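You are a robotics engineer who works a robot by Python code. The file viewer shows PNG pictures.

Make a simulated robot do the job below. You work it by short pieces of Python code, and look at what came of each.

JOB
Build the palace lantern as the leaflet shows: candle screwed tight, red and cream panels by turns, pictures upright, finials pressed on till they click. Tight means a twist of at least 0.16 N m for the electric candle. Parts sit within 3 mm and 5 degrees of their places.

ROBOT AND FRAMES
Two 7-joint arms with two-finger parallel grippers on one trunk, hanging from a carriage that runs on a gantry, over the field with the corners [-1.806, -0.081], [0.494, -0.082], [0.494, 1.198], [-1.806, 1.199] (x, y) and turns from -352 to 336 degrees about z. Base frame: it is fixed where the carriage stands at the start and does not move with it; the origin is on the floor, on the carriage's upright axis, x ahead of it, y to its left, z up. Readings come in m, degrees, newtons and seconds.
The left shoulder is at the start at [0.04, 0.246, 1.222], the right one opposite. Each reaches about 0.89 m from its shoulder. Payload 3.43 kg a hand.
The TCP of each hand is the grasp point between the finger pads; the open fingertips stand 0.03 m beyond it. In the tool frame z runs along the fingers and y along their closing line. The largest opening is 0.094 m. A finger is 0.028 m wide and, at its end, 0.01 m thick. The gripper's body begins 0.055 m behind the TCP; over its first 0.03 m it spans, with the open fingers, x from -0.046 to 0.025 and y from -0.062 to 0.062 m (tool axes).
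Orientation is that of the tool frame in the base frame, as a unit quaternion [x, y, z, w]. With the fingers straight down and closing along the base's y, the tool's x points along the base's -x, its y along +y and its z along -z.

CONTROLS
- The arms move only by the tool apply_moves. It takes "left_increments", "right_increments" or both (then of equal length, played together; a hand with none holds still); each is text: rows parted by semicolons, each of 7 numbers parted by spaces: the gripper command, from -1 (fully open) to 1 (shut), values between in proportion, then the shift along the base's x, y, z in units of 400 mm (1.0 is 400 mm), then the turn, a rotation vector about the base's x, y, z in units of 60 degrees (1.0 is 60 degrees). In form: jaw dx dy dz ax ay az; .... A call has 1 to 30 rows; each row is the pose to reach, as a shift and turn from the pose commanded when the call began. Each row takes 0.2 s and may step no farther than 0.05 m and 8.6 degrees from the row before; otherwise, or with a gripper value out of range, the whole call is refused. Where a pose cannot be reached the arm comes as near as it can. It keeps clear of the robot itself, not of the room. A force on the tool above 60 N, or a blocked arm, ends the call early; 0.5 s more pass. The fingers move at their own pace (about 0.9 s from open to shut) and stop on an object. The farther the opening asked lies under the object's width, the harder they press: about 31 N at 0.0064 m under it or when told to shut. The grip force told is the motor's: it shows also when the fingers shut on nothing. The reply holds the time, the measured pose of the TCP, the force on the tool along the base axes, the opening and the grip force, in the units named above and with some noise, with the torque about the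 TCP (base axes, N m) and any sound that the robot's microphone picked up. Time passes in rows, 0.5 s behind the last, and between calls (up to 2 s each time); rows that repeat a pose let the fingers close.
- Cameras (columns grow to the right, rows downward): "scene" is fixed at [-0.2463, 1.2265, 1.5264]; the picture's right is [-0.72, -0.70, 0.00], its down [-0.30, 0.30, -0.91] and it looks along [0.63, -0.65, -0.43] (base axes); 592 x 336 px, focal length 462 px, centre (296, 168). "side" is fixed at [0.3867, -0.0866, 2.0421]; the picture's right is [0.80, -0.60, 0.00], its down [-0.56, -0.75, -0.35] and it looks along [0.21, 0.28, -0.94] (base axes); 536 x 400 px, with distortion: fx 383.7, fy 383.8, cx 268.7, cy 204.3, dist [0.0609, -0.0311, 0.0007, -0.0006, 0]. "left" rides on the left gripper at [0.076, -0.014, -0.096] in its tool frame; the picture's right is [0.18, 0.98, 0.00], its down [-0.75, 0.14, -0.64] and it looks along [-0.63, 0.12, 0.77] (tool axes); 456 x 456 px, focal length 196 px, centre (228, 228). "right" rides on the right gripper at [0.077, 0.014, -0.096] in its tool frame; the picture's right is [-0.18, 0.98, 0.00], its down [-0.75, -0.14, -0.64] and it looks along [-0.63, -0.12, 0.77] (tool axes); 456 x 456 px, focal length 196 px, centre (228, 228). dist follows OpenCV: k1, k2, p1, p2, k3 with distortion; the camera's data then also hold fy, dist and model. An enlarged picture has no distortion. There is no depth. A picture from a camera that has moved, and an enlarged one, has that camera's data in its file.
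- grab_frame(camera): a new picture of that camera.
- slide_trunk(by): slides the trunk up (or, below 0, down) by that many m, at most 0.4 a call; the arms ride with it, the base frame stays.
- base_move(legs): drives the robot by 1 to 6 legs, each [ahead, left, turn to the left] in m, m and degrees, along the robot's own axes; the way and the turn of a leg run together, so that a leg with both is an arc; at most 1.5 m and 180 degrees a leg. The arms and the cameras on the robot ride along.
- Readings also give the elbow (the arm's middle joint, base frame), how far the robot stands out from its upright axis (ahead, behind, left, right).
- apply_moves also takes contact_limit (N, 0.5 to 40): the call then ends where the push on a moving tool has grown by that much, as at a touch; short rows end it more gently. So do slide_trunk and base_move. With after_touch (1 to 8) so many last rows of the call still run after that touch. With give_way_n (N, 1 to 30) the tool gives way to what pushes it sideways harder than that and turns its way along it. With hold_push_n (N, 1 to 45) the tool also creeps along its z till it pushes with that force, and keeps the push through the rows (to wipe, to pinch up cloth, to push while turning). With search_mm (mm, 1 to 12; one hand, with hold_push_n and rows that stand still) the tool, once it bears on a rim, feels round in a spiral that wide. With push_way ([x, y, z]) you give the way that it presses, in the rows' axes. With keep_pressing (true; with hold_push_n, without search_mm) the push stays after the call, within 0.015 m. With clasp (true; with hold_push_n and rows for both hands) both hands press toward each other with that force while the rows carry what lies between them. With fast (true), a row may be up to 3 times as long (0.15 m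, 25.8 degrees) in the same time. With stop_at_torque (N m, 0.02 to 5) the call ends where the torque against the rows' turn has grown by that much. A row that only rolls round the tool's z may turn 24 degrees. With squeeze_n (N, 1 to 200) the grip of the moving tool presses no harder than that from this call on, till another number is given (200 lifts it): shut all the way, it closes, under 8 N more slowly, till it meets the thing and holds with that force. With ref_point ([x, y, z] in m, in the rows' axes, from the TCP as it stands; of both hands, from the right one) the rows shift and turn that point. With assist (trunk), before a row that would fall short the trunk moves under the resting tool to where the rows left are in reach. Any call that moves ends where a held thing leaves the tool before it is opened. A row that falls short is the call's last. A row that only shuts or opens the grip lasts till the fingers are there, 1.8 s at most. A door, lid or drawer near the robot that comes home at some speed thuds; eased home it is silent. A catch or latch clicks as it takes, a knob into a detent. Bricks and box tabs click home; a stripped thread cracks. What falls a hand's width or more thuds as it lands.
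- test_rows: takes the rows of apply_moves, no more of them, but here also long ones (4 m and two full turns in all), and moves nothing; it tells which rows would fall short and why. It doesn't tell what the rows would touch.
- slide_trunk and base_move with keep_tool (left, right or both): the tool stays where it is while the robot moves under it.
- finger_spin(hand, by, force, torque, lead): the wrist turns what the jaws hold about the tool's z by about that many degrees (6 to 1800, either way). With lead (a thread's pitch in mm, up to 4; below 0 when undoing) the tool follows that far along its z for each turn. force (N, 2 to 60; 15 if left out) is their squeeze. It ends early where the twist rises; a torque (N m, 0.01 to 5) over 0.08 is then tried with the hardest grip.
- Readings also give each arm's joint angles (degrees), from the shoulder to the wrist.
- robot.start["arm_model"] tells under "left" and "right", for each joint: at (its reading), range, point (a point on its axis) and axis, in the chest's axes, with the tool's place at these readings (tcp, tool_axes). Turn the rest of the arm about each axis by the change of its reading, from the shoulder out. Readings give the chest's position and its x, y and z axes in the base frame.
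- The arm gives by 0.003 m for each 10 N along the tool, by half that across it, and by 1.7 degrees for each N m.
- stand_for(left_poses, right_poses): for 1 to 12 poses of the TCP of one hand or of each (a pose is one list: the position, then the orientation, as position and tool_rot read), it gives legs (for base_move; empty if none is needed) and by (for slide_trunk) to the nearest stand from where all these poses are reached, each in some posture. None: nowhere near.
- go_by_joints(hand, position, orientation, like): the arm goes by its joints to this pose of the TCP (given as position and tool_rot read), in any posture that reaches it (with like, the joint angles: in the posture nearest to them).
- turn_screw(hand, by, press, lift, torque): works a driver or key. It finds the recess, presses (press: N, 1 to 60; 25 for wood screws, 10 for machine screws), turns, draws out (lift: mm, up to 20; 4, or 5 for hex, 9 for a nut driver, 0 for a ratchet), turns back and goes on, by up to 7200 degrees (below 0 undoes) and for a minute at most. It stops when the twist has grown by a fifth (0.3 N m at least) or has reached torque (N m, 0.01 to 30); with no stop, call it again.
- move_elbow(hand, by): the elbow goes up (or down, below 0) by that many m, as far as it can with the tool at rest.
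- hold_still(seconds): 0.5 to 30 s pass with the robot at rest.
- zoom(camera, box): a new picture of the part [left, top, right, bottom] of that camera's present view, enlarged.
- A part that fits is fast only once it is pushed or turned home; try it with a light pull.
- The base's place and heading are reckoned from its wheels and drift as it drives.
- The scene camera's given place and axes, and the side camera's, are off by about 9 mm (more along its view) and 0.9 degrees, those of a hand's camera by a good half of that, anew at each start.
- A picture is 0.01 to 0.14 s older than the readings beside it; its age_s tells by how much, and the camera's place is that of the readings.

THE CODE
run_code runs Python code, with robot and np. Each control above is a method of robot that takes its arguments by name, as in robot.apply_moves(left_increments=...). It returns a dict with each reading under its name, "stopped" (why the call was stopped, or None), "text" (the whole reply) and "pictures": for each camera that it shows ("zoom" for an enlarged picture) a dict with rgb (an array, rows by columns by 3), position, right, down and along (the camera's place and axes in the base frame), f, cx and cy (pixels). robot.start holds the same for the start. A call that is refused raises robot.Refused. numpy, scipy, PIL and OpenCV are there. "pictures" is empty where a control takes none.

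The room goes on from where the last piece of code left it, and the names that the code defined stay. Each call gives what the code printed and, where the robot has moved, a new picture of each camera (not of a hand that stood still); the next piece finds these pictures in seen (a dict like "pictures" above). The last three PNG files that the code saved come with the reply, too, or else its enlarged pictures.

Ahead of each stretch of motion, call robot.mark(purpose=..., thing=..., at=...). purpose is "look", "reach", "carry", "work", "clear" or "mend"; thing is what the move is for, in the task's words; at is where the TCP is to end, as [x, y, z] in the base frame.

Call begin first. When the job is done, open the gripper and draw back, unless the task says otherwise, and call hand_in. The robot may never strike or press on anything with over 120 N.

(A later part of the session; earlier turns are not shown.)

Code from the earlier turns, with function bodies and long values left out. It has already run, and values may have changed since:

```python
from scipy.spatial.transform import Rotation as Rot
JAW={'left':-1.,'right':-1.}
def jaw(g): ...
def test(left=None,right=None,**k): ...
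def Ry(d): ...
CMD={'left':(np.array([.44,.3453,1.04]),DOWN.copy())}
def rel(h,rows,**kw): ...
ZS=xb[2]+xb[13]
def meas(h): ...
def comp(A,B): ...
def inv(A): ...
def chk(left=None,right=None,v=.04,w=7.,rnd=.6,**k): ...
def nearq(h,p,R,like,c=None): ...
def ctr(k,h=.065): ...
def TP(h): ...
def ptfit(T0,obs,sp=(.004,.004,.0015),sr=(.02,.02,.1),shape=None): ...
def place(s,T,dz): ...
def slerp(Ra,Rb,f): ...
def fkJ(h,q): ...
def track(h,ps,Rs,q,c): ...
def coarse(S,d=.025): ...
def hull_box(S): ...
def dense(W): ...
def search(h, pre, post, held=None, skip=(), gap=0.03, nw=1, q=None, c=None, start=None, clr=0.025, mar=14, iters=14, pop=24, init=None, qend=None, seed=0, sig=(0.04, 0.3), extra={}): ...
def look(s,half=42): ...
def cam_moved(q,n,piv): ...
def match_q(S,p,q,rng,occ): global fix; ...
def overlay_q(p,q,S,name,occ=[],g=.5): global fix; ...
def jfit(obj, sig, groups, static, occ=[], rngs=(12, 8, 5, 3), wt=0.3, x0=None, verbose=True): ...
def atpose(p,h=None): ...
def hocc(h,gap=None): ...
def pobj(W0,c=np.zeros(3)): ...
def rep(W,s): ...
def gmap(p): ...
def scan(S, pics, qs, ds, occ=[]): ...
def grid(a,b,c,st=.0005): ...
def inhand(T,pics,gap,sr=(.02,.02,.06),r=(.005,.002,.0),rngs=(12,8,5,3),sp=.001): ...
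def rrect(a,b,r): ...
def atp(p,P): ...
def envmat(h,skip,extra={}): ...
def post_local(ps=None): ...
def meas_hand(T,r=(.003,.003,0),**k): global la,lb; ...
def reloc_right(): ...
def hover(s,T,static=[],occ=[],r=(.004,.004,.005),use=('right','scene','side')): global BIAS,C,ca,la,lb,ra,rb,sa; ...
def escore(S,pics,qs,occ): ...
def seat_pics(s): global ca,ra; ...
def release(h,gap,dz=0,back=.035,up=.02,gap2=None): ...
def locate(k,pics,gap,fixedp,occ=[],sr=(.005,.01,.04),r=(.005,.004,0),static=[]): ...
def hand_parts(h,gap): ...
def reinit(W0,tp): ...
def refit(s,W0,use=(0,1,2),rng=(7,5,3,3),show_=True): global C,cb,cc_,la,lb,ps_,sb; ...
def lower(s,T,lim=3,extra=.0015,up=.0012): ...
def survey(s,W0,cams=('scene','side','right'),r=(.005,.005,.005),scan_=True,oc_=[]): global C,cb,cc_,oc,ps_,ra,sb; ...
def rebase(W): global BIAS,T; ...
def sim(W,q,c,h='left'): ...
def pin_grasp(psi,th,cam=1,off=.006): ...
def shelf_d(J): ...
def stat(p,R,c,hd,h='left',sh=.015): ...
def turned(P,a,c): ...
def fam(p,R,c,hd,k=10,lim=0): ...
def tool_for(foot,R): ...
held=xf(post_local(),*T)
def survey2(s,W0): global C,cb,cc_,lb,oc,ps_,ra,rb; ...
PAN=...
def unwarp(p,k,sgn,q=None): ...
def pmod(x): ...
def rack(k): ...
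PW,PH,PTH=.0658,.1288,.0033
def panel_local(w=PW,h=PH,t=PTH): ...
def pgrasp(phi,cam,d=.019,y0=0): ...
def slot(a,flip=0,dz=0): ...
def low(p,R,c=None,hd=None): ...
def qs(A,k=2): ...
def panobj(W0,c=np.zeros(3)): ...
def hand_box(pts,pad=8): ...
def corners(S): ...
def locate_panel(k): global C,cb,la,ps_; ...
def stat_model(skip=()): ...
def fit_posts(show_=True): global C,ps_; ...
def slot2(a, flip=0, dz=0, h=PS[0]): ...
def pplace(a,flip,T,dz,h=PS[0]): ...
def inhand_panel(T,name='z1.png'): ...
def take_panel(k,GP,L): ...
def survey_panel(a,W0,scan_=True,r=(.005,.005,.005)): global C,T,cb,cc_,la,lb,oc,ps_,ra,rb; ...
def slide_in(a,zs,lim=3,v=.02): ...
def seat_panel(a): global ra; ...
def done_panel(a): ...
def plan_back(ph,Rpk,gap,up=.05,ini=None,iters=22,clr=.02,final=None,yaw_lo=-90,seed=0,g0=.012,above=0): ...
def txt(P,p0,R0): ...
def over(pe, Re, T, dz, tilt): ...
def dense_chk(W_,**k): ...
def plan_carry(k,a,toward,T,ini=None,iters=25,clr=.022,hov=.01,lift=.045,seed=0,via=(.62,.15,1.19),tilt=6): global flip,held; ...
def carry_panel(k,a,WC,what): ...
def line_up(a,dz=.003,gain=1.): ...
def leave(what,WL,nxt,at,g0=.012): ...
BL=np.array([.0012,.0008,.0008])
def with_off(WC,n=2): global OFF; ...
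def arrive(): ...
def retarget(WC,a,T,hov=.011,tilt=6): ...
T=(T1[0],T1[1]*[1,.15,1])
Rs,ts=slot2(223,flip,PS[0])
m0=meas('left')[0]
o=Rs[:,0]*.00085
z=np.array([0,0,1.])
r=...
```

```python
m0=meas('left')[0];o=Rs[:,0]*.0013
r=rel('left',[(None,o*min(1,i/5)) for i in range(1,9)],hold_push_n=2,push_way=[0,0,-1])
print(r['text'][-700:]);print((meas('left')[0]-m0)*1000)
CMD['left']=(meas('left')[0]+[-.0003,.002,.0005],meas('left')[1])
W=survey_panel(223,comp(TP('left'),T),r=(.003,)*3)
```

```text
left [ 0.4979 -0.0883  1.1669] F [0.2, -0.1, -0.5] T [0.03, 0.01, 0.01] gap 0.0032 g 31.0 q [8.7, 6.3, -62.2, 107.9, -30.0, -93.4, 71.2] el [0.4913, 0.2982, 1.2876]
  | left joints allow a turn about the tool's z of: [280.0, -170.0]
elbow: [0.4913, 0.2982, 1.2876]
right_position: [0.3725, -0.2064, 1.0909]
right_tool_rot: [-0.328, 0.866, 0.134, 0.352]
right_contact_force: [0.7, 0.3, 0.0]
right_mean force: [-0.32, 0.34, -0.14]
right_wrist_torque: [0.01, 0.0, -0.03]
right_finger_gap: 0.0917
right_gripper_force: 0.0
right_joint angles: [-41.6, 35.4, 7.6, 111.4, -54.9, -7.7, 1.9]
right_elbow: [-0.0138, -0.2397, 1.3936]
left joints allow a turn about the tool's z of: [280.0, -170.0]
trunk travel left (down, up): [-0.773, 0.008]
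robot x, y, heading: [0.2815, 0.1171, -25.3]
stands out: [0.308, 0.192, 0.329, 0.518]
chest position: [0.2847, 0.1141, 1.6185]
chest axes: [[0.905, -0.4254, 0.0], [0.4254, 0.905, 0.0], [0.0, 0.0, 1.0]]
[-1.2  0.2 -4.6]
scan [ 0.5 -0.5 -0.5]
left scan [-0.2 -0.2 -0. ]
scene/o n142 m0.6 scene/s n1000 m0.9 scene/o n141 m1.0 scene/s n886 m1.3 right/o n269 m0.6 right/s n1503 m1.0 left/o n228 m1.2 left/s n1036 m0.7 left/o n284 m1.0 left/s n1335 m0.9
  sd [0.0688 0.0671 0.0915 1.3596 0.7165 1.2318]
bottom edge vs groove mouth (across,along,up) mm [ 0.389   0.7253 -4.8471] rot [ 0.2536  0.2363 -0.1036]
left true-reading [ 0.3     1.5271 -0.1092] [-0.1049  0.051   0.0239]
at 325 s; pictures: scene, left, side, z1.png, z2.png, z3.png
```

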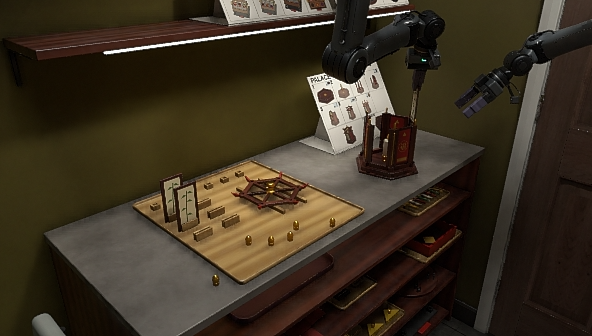

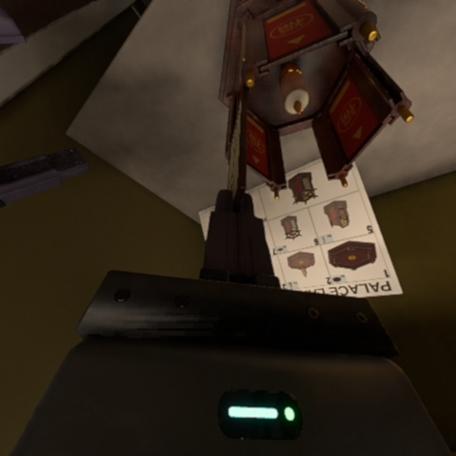

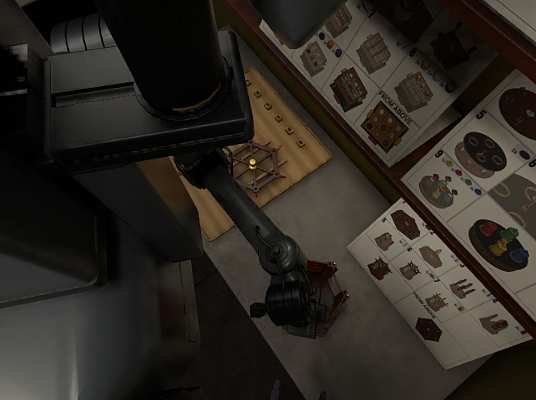

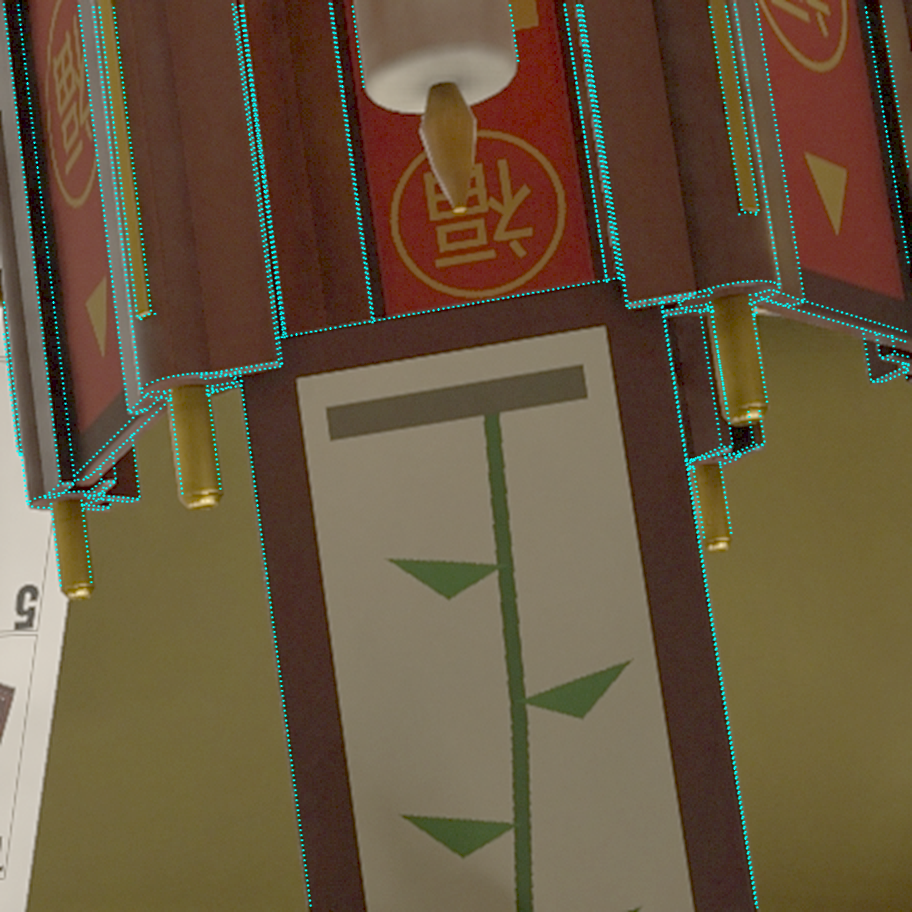

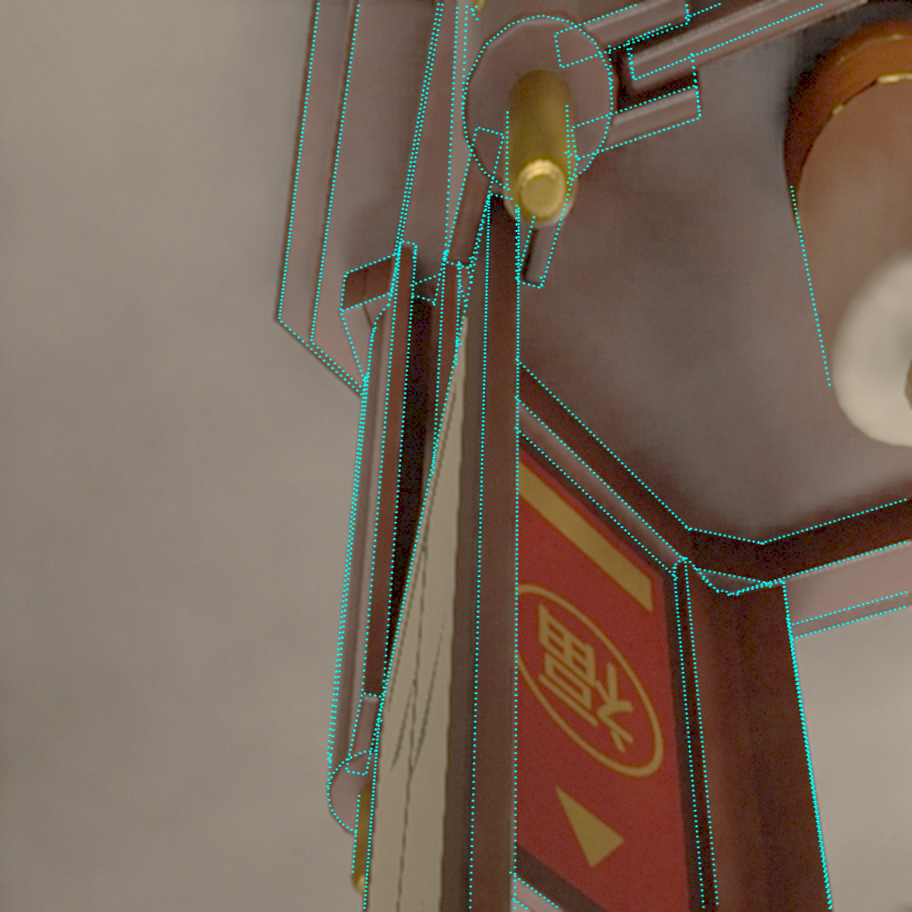

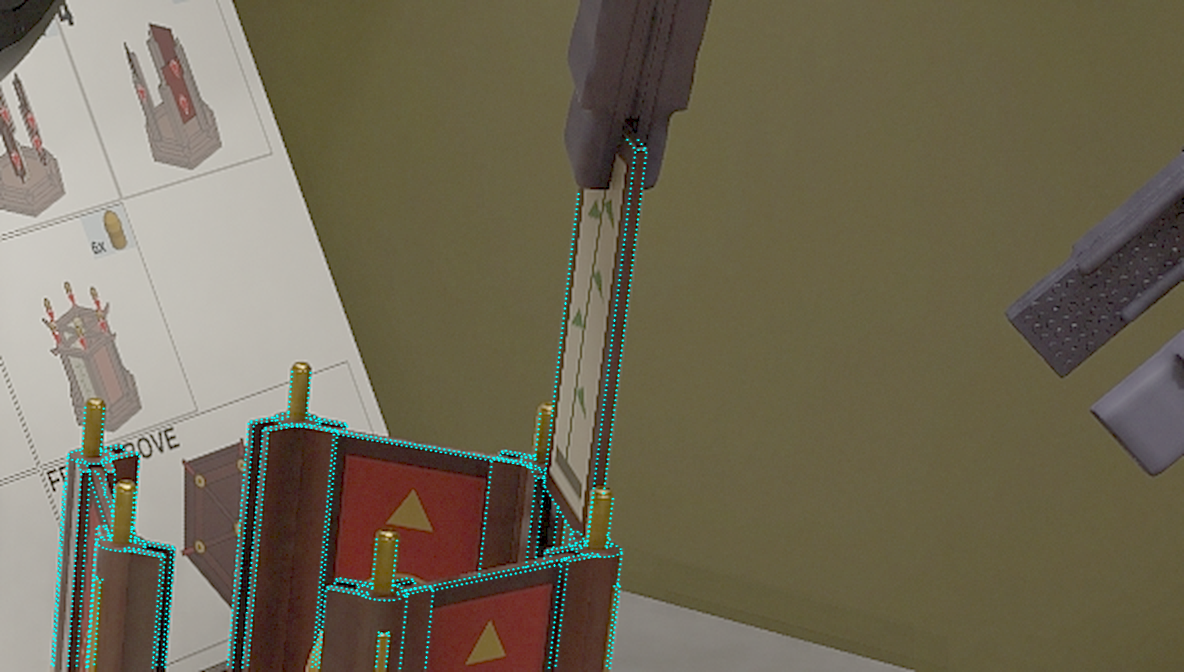

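```python
r=slide_in(223,[.09,.045,.008,.004,-.002],lim=3.5);seat_panel(223)
print('foot height over sill mm',(comp(TP('left'),T)[1][2]-ZS)*1000)
```

```text
STOPPED stopped in row 9 (left hand): the force on the tool changed by as much as was asked; the commanded pose now lies on the row's line, as far along as the tool got
left [ 0.4991 -0.0879  1.0412] F [0.4, 0.0, -0.1] T [-0.05, -0.03, 0.0] gap 0.0032 g 31.0 q [20.3, 9.6, -81.2, 88.8, -18.4, -72.7, 78.7] el [0.5484, 0.2921, 1.3013]
  | left joints allow a turn about the tool's z of: [350.0, -170.0]
  | stopped in row 9 (left hand): the force on the tool changed by as much as was asked; the commanded pose now lies on the row's line, as far along as the tool got
moved [   1.2    0.4 -125.7] asked [   0.7507    0.765  -127.7288]
foot height over sill mm 0.028798983661926236
at 331 s; pictures: scene, left, side, z1.png, z2.png
```

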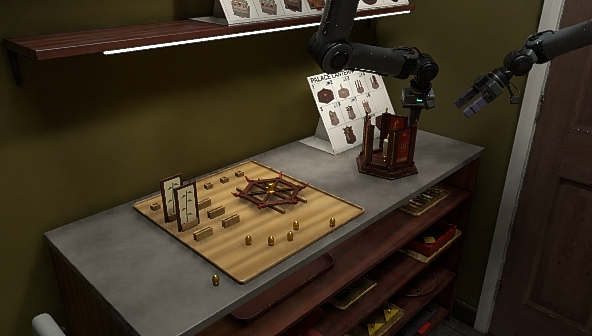

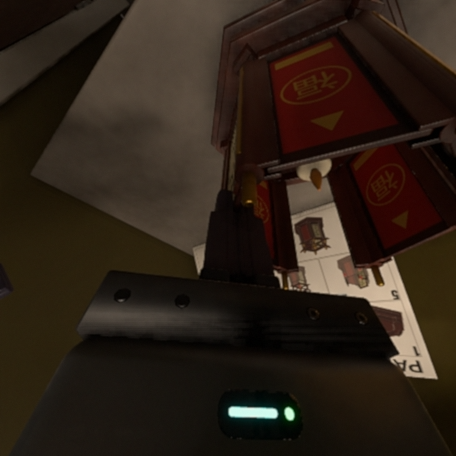

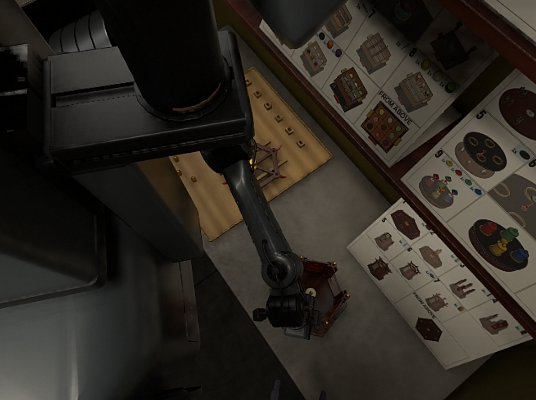

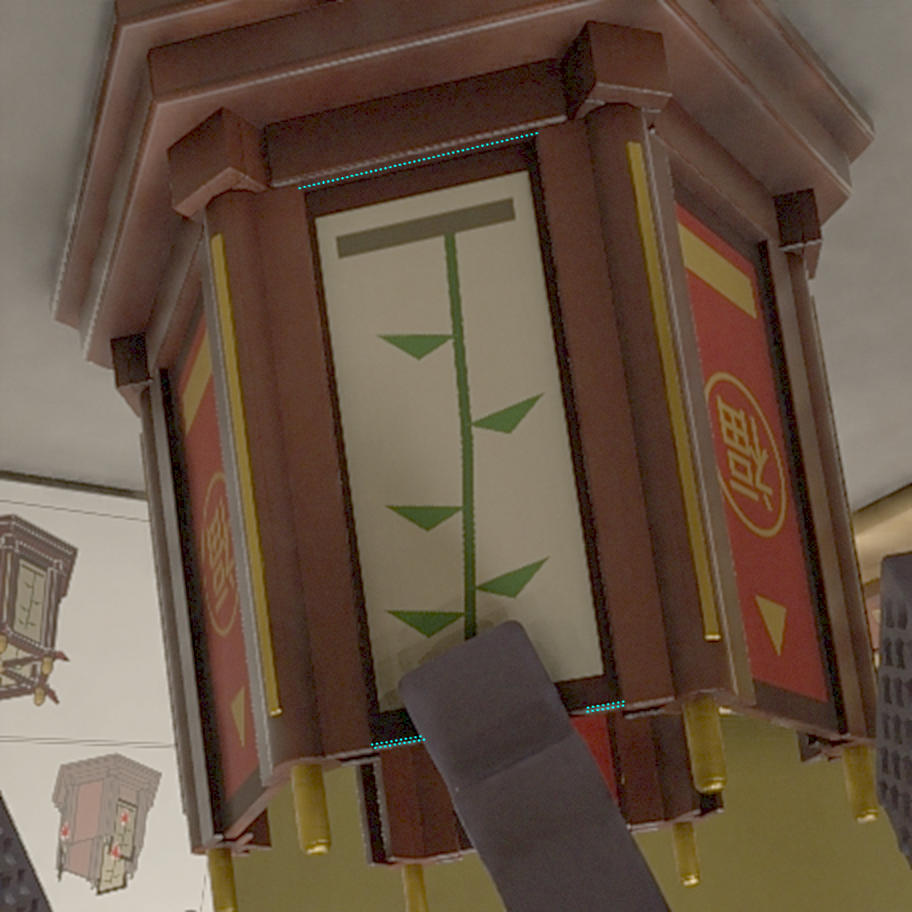

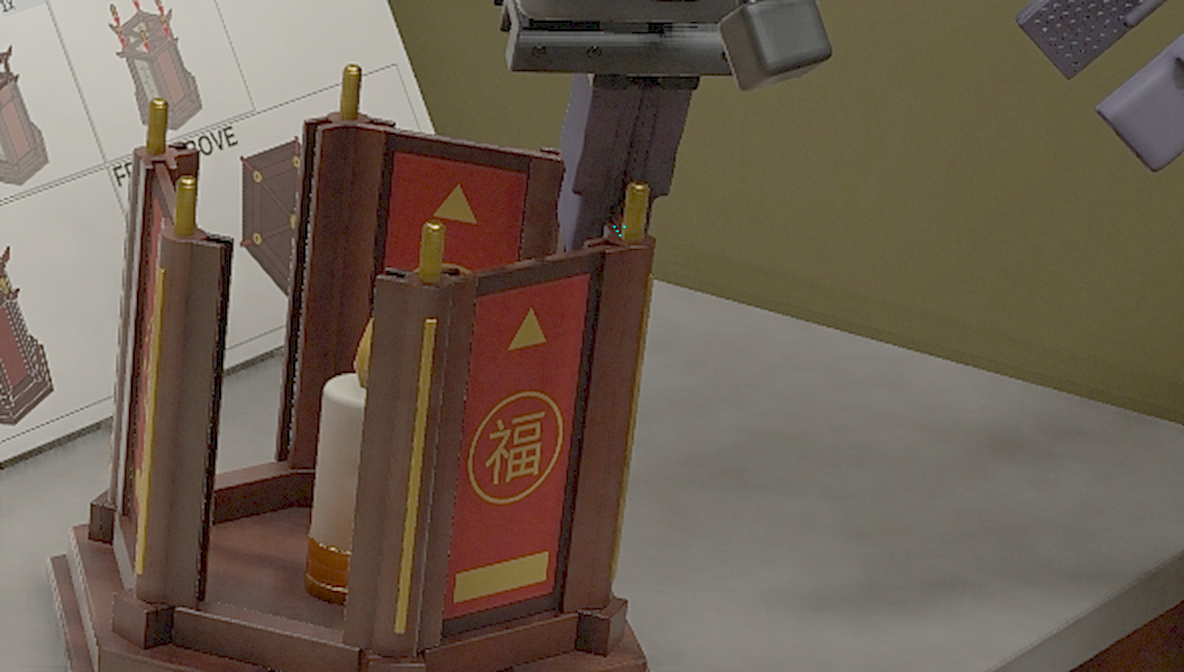

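```python
done_panel(223)
k='C2';GP=pgrasp(-12,-1,y0=.002);Rpk,ppk=comp(PAN[k],GP)
WL=plan_back(ppk+[0,0,.036],Rpk,.016,final=(ppk,Rpk))
```

```text
yaw change 136.61263719015236
cost 37.8 rows 22 len 0.85 clear 16 arm 20 margin 19 err 0.005 [ -7.   6.  65.  83.   2. -78.  49.]
left n 25 ik err 0.0000 min margin 19 q end [ -6.   7.  64.  75.   2. -72.  49.] el [0.44 0.4  1.29]
   clear: fing-W223 3.8@0, fing-C2 6.3@23, fing-Sd 10.1@0, fing-Se 10.6@0, wrist-shelf 12.7@18, fing-W163 20.7@0, fing-W283 23.9@0
25 rows: every row is in reach
[[ 19  10 -79  92 -20 -75  79]
 [ 12  13 -68 102 -25 -84  78]
 [ -1  18 -54 113 -24 -90  78]
 [-14  18 -37 121 -20 -94  74]
 [-24  17 -24 125 -16 -95  71]
 [-31  15 -12 125 -11 -95  68]
 [-34  10   0 122  -7 -95  63]
 [-33   6  12 117  -4 -95  59]
 [-30   1  26 112  -1 -91  54]
 [-23  -2  41 105   0 -87  49]
 [-15  -1  54  96   1 -83  48]
 [ -8   5  64  84   2 -78  48]
 [ -6   7  64  75   2 -72  49]]
[ 0.497 -0.084  1.092] [ 0.21 -0.22 -0.95] [-0.65  0.69 -0.31]
[0.571 0.105 1.134] [ 0.13 -0.01 -0.99] [-0.98  0.13 -0.13]
[0.621 0.376 1.073] [-0.12  0.26 -0.96] [-0.79 -0.61 -0.07]
[0.697 0.67  1.041] [ 0.    0.21 -0.98] [ 0.   -0.98 -0.21]
at 331 s; pictures: scene, side
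```

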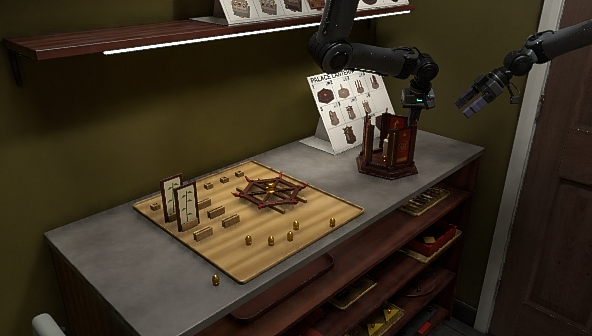

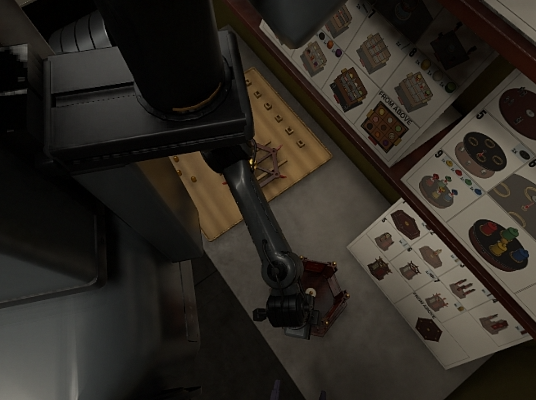

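```python
j0=JAW['left'];JAW['left']=jaw(.012)
for p3 in ([.61,.38,1.055],[.60,.39,1.05],[.62,.376,1.045]):
    W2=WL[:2]+[(np.array(p3),)+WL[2][1:]]+WL[3:]
    A=chk(left=W2+[(ppk,Rpk)],lim=.03,w=8)
JAW['left']=j0
```

```text
left n 25 ik err 0.0000 min margin 20 q end [ -7.   8.  64.  75.   0. -72.  52.] el [0.43 0.4  1.29]
   clear: fing-W223 3.8@0, fing-C2 6.3@23, fing-Sd 10.1@0, fing-Se 10.7@0, fing-W163 20.7@0, wrist-shelf 22.0@18, fing-W283 23.9@0
left n 25 ik err 0.0000 min margin 19 q end [ -7.   8.  64.  75.  -0. -72.  52.] el [0.43 0.4  1.29]
   clear: fing-W223 3.8@0, fing-C2 6.3@23, fing-Sd 10.1@0, fing-Se 10.7@0, fing-W163 20.7@0, fing-W283 23.9@0, wrist-shelf 24.8@18
left n 25 ik err 0.0000 min margin 20 q end [ -7.   8.  64.  75.  -1. -72.  53.] el [0.43 0.4  1.29]
   clear: fing-W223 3.8@0, fing-C2 6.3@23, fing-Sd 10.1@0, fing-Se 10.7@0, fing-W163 20.7@0, fing-W283 23.9@0, wrist-shelf 27.2@18
at 331 s; pictures: none, as the robot has not moved
```

```python
WL=WL[:2]+[(np.array([.615,.38,1.048]),)+WL[2][1:]]+WL[3:]
WL[-1]=(WL[-1][0]+[0,0,.001],)+WL[-1][1:]
r=leave('cream panel',WL,'cream panel',ppk)
fit_posts(False)
L=locate_panel(k)
```

```text
left [ 0.4992 -0.0879  1.0411] F [0.2, -0.5, -0.1] T [-0.02, -0.01, -0.04] gap 0.0121 g 0.0 q [19.7, 9.4, -80.2, 88.6, -19.2, -72.9, 78.4] el [0.5455, 0.2905, 1.3019]
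  | left joints allow a turn about the tool's z of: [350.0, -170.0]
left [0.6996 0.6665 1.0426] F [-0.5, 0.3, 0.4] T [-0.01, 0.01, -0.05] gap 0.0161 g 0.0 q [-7.6, 6.7, 64.5, 82.7, -1.4, -78.1, 52.9] el [0.4261, 0.3957, 1.2892]
  | left joints allow a turn about the tool's z of: [360.0, -260.0]
  left err mm [ 1.3 -2.1  1.3] deg [-0.06  0.08  0.01]
a foot [ 0.1  0.1 -0. ] top [-0.1  0.6 -0. ] yaw 0.8
b foot [-0.5 -0.2  0. ] top [-0.   0.1  0. ] yaw 2.0
c foot [-0.2  0.2  0.1] top [-0.1  0.2  0.1] yaw -2.3
d foot [-0.2  0.3 -0. ] top [ 0.   0.1 -0. ] yaw -1.5
e foot [ 0.4 -0.3  0.1] top [ 0.4 -0.3  0.1] yaw -0.8
f foot [-0.1 -0.5  0.2] top [0.  0.  0.2] yaw 1.8
[-0.0006 -0.0001  0.0022 -0.      0.      0.    ] [-0.0002 -0.0001 -0.0005  0.      0.     -0.    ]
scan [ 1.7 -3.1 -0. ]
left/o n263 m0.6 scene/o n222 m0.6
  sd [0.2783 0.3486 0.1854 0.9204 2.3918 2.191 ]
panel [ 0.0436  0.1085 -0.0126 -0.1563 -1.0578  3.7319] true-reading [ 2.6078 -4.2882 -0.5324] [ 0.0776  0.0073 -0.0514]
at 337 s; pictures: scene, left, side, z3.png, z1.png, z2.png
```

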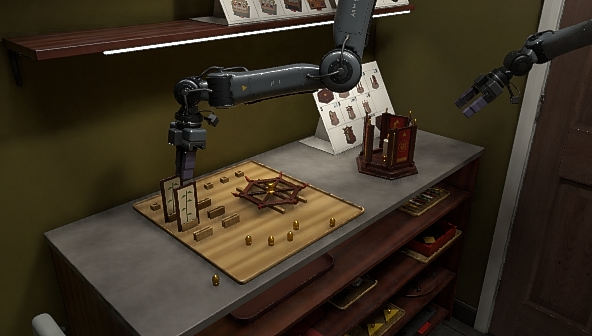

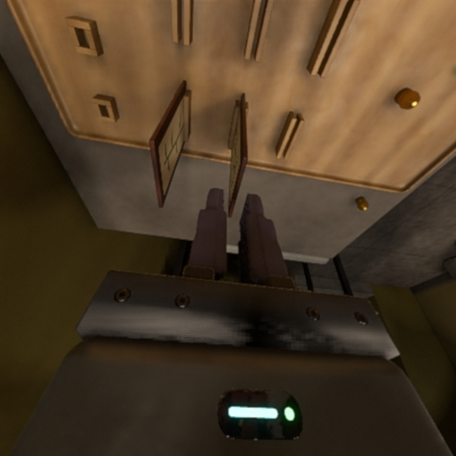

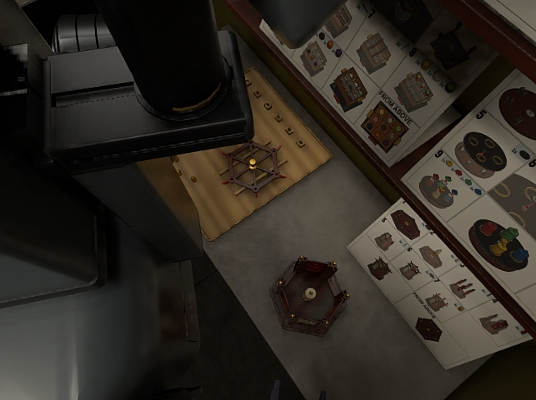

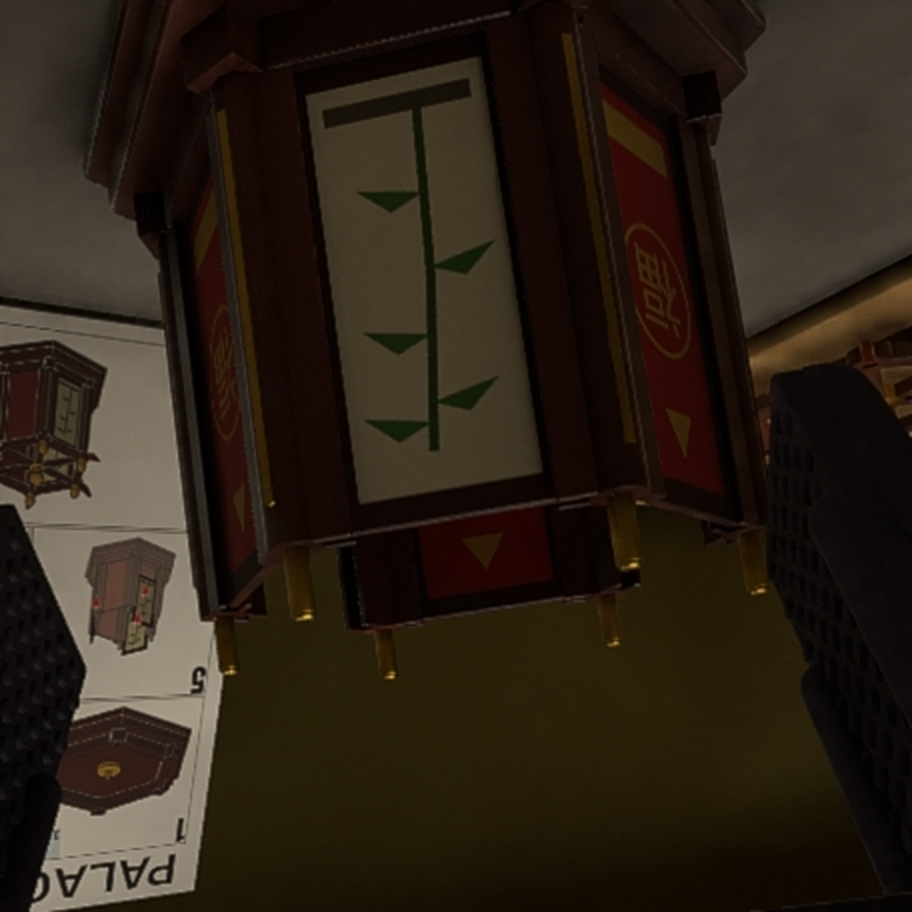

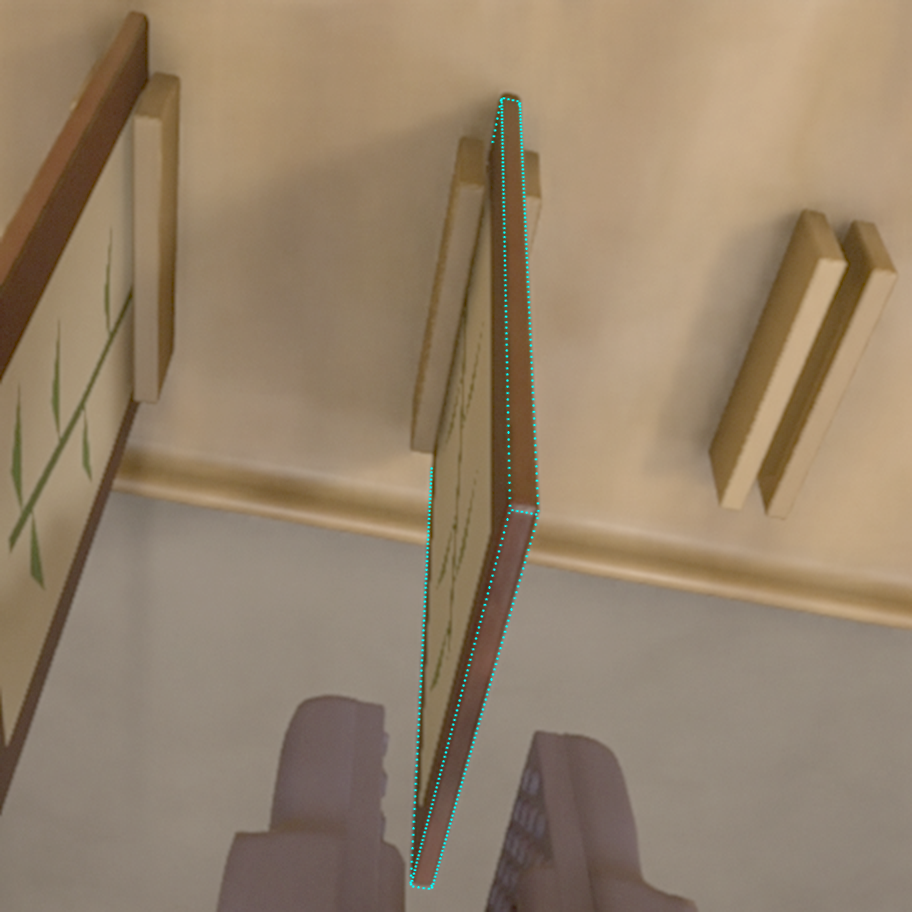

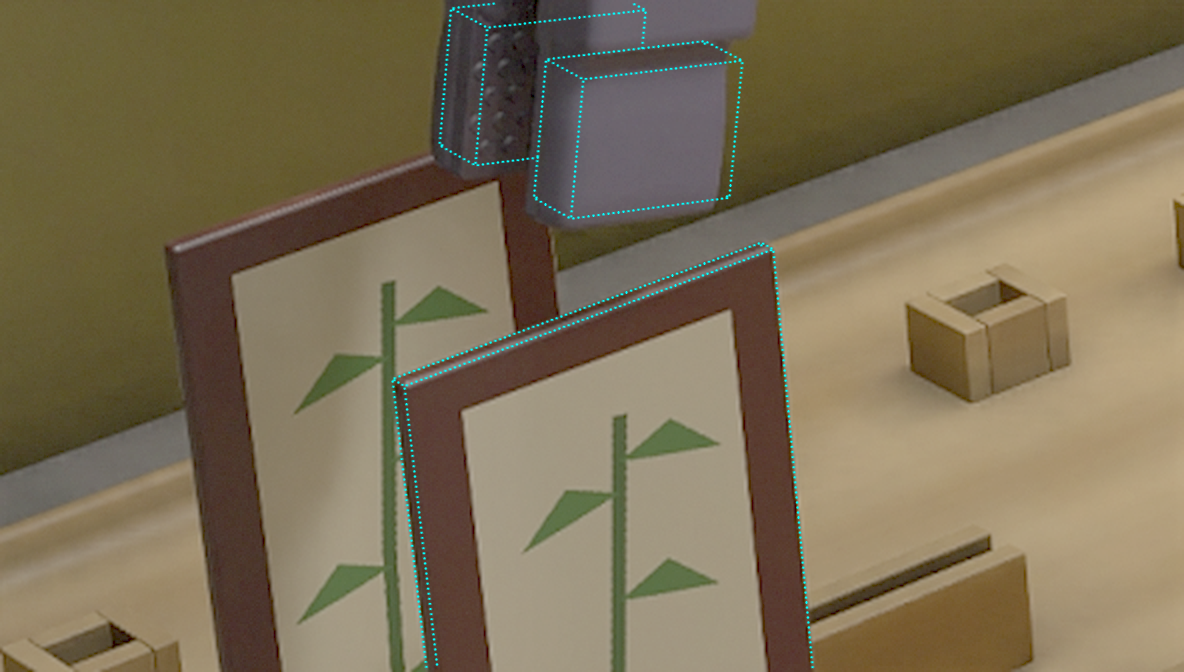

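```python
r=take_panel(k,GP,L);T=inv(GP);print((T[1]+T[0][:,2]*PH)*1000)
T1=inhand_panel(T)
```

```text
left [0.6945 0.6738 1.0046] F [0.4, -0.1, 0.8] T [0.01, 0.0, 0.0] gap 0.0122 g 0.0 q [-6.5, 8.2, 65.1, 74.2, -1.3, -71.3, 52.1] el [0.4352, 0.4027, 1.2888]
  | left joints allow a turn about the tool's z of: [360.0, -250.0]
  left err mm [-3.8  5.   0.3] deg [-0.3  -0.11 -0.15]
[-1.4991  0.     13.328 ]
left/o n247 m0.6
  sd [0.4019 0.1472 0.8253 4.9727 1.2382 2.1689]
top edge middle in tool [-2.4537  0.1458 14.2347] normal [-0.0008 -1.      0.0019]
at 338 s; pictures: scene, left, side, z1.png
```

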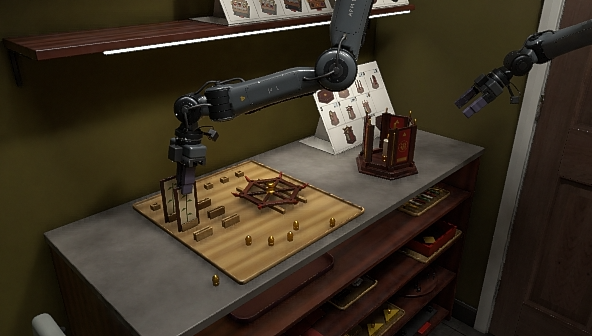

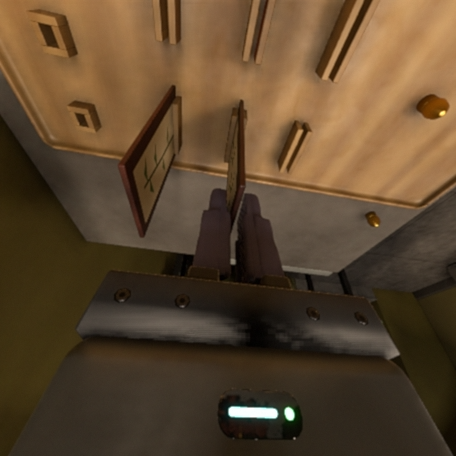

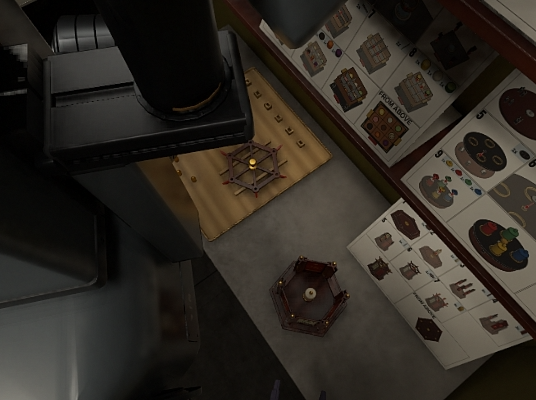

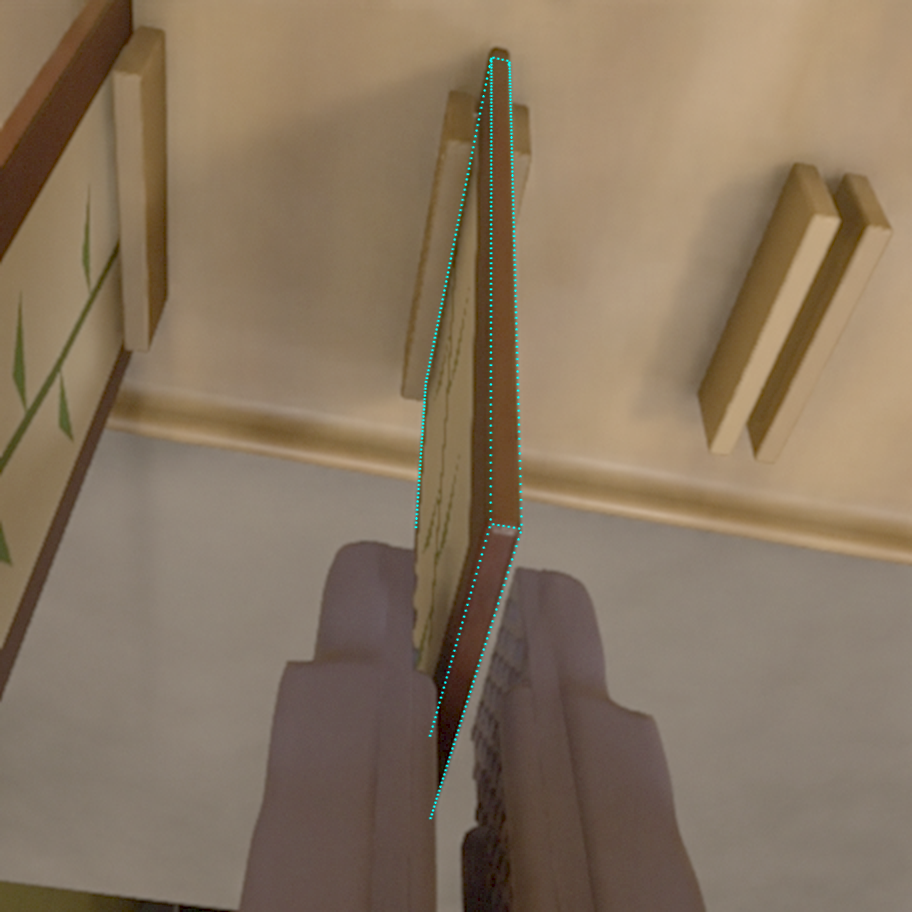

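```python
T=inv(GP)
WC=plan_carry(k,103,193,T,via=(.60,.17,1.17),hov=.011,lift=.04)
```

```text
yaw change -77.09915305130676
cost 37.9 rows 19 len 0.76 clear 20 arm 20 margin 5 err 0.005 [  -3.   13.  -51.  121.  -17. -110.  107.]
left n 66 ik err 0.0001 min margin 5 q end [  -3.   13.  -50.  121.  -19. -110.  107.] el [0.45 0.37 1.28]
   clear: held-kC2 -5.7@1, held-tray 4.5@0, held-Sf 6.7@63, held-Sa 6.8@62, held-table 7.8@0, held-rim 9.2@0, held-W43 13.2@65, held-W163 13.2@65, wrist-shelf 13.7@15, held-kR2 18.3@7, held-crown 23.7@16, held-kR1 24.1@9, held-kC1 24.5@10
[[  -8    6   66   83   -2  -78   52]
 [ -16    0   55   96   -1  -84   53]
 [ -25    0   40  105    0  -88   57]
 [ -33    4   24  112    0  -94   64]
 [ -35   11    9  116   -2 -101   72]
 [ -34   13   -3  121   -3 -102   79]
 [ -31   18  -14  125   -5  -99   89]
 [ -24   23  -28  128   -8  -97  102]
 [ -14   23  -41  130  -13 -102  108]
 [  -6   17  -50  129  -18 -109  109]
 [  -3   13  -50  121  -19 -110  107]]
25 rows: every row is in reach
[0.693 0.675 1.045] [ 0.    0.2  -0.98] [ 0.   -0.98 -0.2 ]
[0.592 0.361 1.078] [-0.2   0.35 -0.91] [-0.72 -0.69 -0.11]
[0.578 0.17  1.13 ] [ 0.12  0.08 -0.99] [-0.81 -0.57 -0.14]
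[0.529 0.047 1.215] [ 0.24 -0.05 -0.97] [-0.94 -0.24 -0.22]
[0.535 0.033 1.181] [ 0.2   0.05 -0.98] [-0.95 -0.22 -0.21]
at 338 s; pictures: scene, side
```

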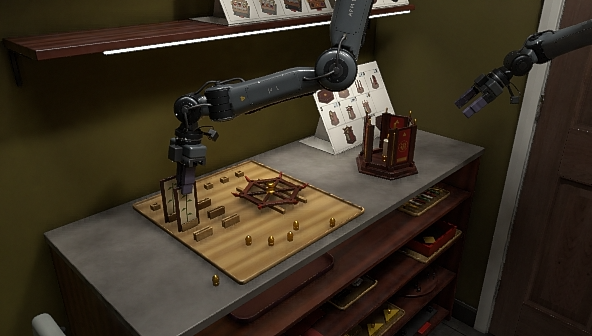

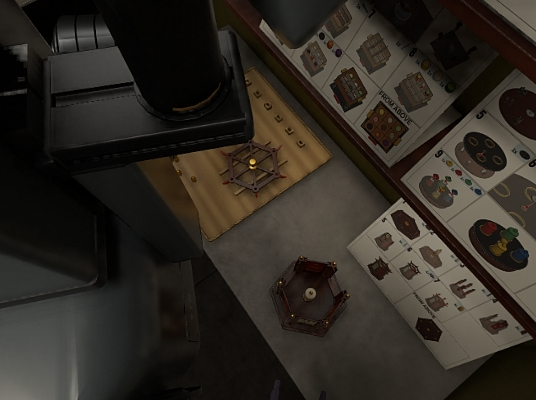

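```python
for ang,p1 in [(-6,[.592,.361,1.078]),(-9,[.585,.361,1.08]),(-9,[.575,.38,1.08]),(-12,[.58,.37,1.082])]:
    W2=[WC[0],(np.array(p1),Ry(ang)@WC[1][1])]+WC[2:];print(W2[1][1][:,2].round(2))
    A=dense_chk(W2,held=held,lim=.028,skip=(k,));print(np.array([a for a in A])[:,1].min() if isinstance(A,np.ndarray) else '')
```

```text
[-0.11  0.35 -0.93]
Traceback (most recent call last):
  File "code163", line 7, in dense_chk
    P,n=plan(left=W_,w=7.5);P=[(*pose('left'),JAW['left'])]+P['left'];D=[]
        ~~~~^^^^^^^^^^^^^^^
  File "code15", line 47, in plan
    n=max(len(path(W,v,w,rnd=rnd)) for W in WW.values())
  File "code15", line 47, in <genexpr>
    n=max(len(path(W,v,w,rnd=rnd)) for W in WW.values())
              ~~~~^^^^^^^^^^^^^^^
  File "code15", line 25, in path
    L=[max(np.linalg.norm(b[0]-a[0])/v,ang(a[1],b[1])/w,1e-3) for a,b in zip(W,W[1:])];c=np.r_[0,np.cumsum(L)];T=c[-1]
                                       ~~~^^^^^^^^^^^
TypeError: 'int' object is not callable
at 338 s; pictures: none, as the robot has not moved
```

```python
def ang(A,B):return np.degrees(Rot.from_matrix(A@B.T).magnitude())
A=dense_chk(WC,held=held,lim=.015,skip=(k,))
for a_,p1 in [(-6,[.592,.361,1.078]),(-9,[.585,.361,1.08]),(-9,[.575,.38,1.08]),(-12,[.58,.37,1.082])]:
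    W2=[WC[0],(np.array(p1),Ry(a_)@WC[1][1])]+WC[2:];print(W2[1][1][:,2].round(2))
    A=dense_chk(W2,held=held,lim=.028,skip=(k,))
```

```text
left n 66 ik err 0.0001 min margin 5 q end [  -3.   13.  -50.  121.  -19. -110.  107.] el [0.45 0.37 1.28]
   clear: held-kC2 -5.7@1, held-tray 4.5@0, held-Sf 6.7@63, held-Sa 6.8@62, held-table 7.8@0, held-rim 9.2@0, held-W43 13.2@65, held-W163 13.2@65, wrist-shelf 13.7@15
[-0.11  0.35 -0.93]
left n 66 ik err 0.0001 min margin 5 q end [  -2.   14.  -52.  121.  -15. -110.  106.] el [0.46 0.37 1.28]
   clear: held-kC2 -5.7@1, held-tray 4.5@0, held-Sf 6.7@63, held-Sa 6.8@62, held-table 7.8@0, held-rim 9.2@0, held-W43 13.2@65, held-W163 13.2@65, wrist-shelf 15.5@13, held-kR2 18.2@7, held-crown 22.6@17, held-kR1 23.8@10, held-kC1 25.5@10
[-0.06  0.35 -0.93]
left n 66 ik err 0.0001 min margin 5 q end [  -1.   15.  -53.  121.  -13. -110.  105.] el [0.46 0.37 1.28]
   clear: held-kC2 -5.7@1, held-tray 4.5@0, held-Sf 6.7@63, held-Sa 6.8@62, held-table 7.8@0, held-rim 9.2@0, held-W43 13.2@65, held-W163 13.2@65, wrist-shelf 16.1@12, held-kR2 18.3@7, held-crown 22.7@17, held-kR1 24.0@10, held-kC1 25.6@10
[-0.06  0.35 -0.93]
left n 66 ik err 0.0001 min margin 5 q end [  -1.   15.  -53.  121.  -13. -110.  105.] el [0.46 0.37 1.28]
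   clear: held-kC2 -5.7@1, held-tray 4.5@0, held-Sf 6.7@63, held-Sa 6.8@62, held-table 7.8@0, held-rim 9.2@0, held-W43 13.2@65, held-W163 13.2@65, wrist-shelf 16.8@11, held-kR2 18.5@7, held-kR1 23.6@9, held-crown 23.6@17, held-kC1 25.0@10
[-0.01  0.35 -0.93]
left n 66 ik err 0.0002 min margin 5 q end [  -1.   15.  -55.  122.  -11. -110.  104.] el [0.47 0.38 1.28]
   clear: held-kC2 -5.7@1, held-tray 4.5@0, held-Sf 6.7@63, held-Sa 6.8@62, held-table 7.8@0, held-rim 9.2@0, held-W43 13.2@65, held-W163 13.2@65, wrist-shelf 16.6@11, held-kR2 18.5@7, held-crown 23.4@17, held-kR1 24.4@10, held-kC1 25.4@10
at 338 s; pictures: none, as the robot has not moved
```

```python
WC=[WC[0],(np.array([.575,.38,1.079]),Ry(-9)@WC[1][1])]+WC[2:]
WC=with_off(WC);test(left=WC,w=7.5)
r=carry_panel(k,103,WC,'cream panel')
W=survey_panel(103,arrive())
```

```text
OFF [-1.2 -0.8 -0.8]
22 rows: every row is in reach
left [0.6947 0.6739 1.0048] F [0.0, 0.5, -0.5] T [0.0, 0.0, -0.03] gap 0.0029 g 30.7 q [-6.5, 8.2, 65.1, 74.2, -1.3, -71.3, 52.1] el [0.4352, 0.4027, 1.2888]
  | left joints allow a turn about the tool's z of: [360.0, -250.0]
left [0.5348 0.0304 1.1777] F [-0.1, 0.1, 0.1] T [0.02, 0.01, 0.0] gap 0.0029 g 31.4 q [-0.6, 15.2, -54.6, 120.7, -11.4, -109.1, 104.8] el [0.4651, 0.3727, 1.2844]
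  | left joints allow a turn about the tool's z of: [80.0, -80.0]
  left err mm [-0.6 -0.5 -2.3] deg [-0.01 -0.02  0.09]
scan [-2.5 -2.  -0.5]
left scan [ 0.1  0.1 -0. ]
scene/o n207 m0.8 scene/s n1071 m0.9 scene/o n162 m0.8 scene/s n1643 m1.2 right/o n219 m0.7 right/s n848 m1.2 left/o n214 m0.7 left/s n890 m1.1 left/o n260 m0.7 left/s n1057 m1.0
  sd [0.0732 0.0534 0.0775 1.289  0.7077 1.2612]
bottom edge vs groove mouth (across,along,up) mm [ 1.0225 -2.2853 10.2401] rot [ 0.1601 -0.1578  0.2159]
left true-reading [-0.1228 -0.1799  1.9981] [-0.1383  0.106   0.0776]
at 344 s; pictures: scene, left, side, z1.png, z2.png, z3.png
```

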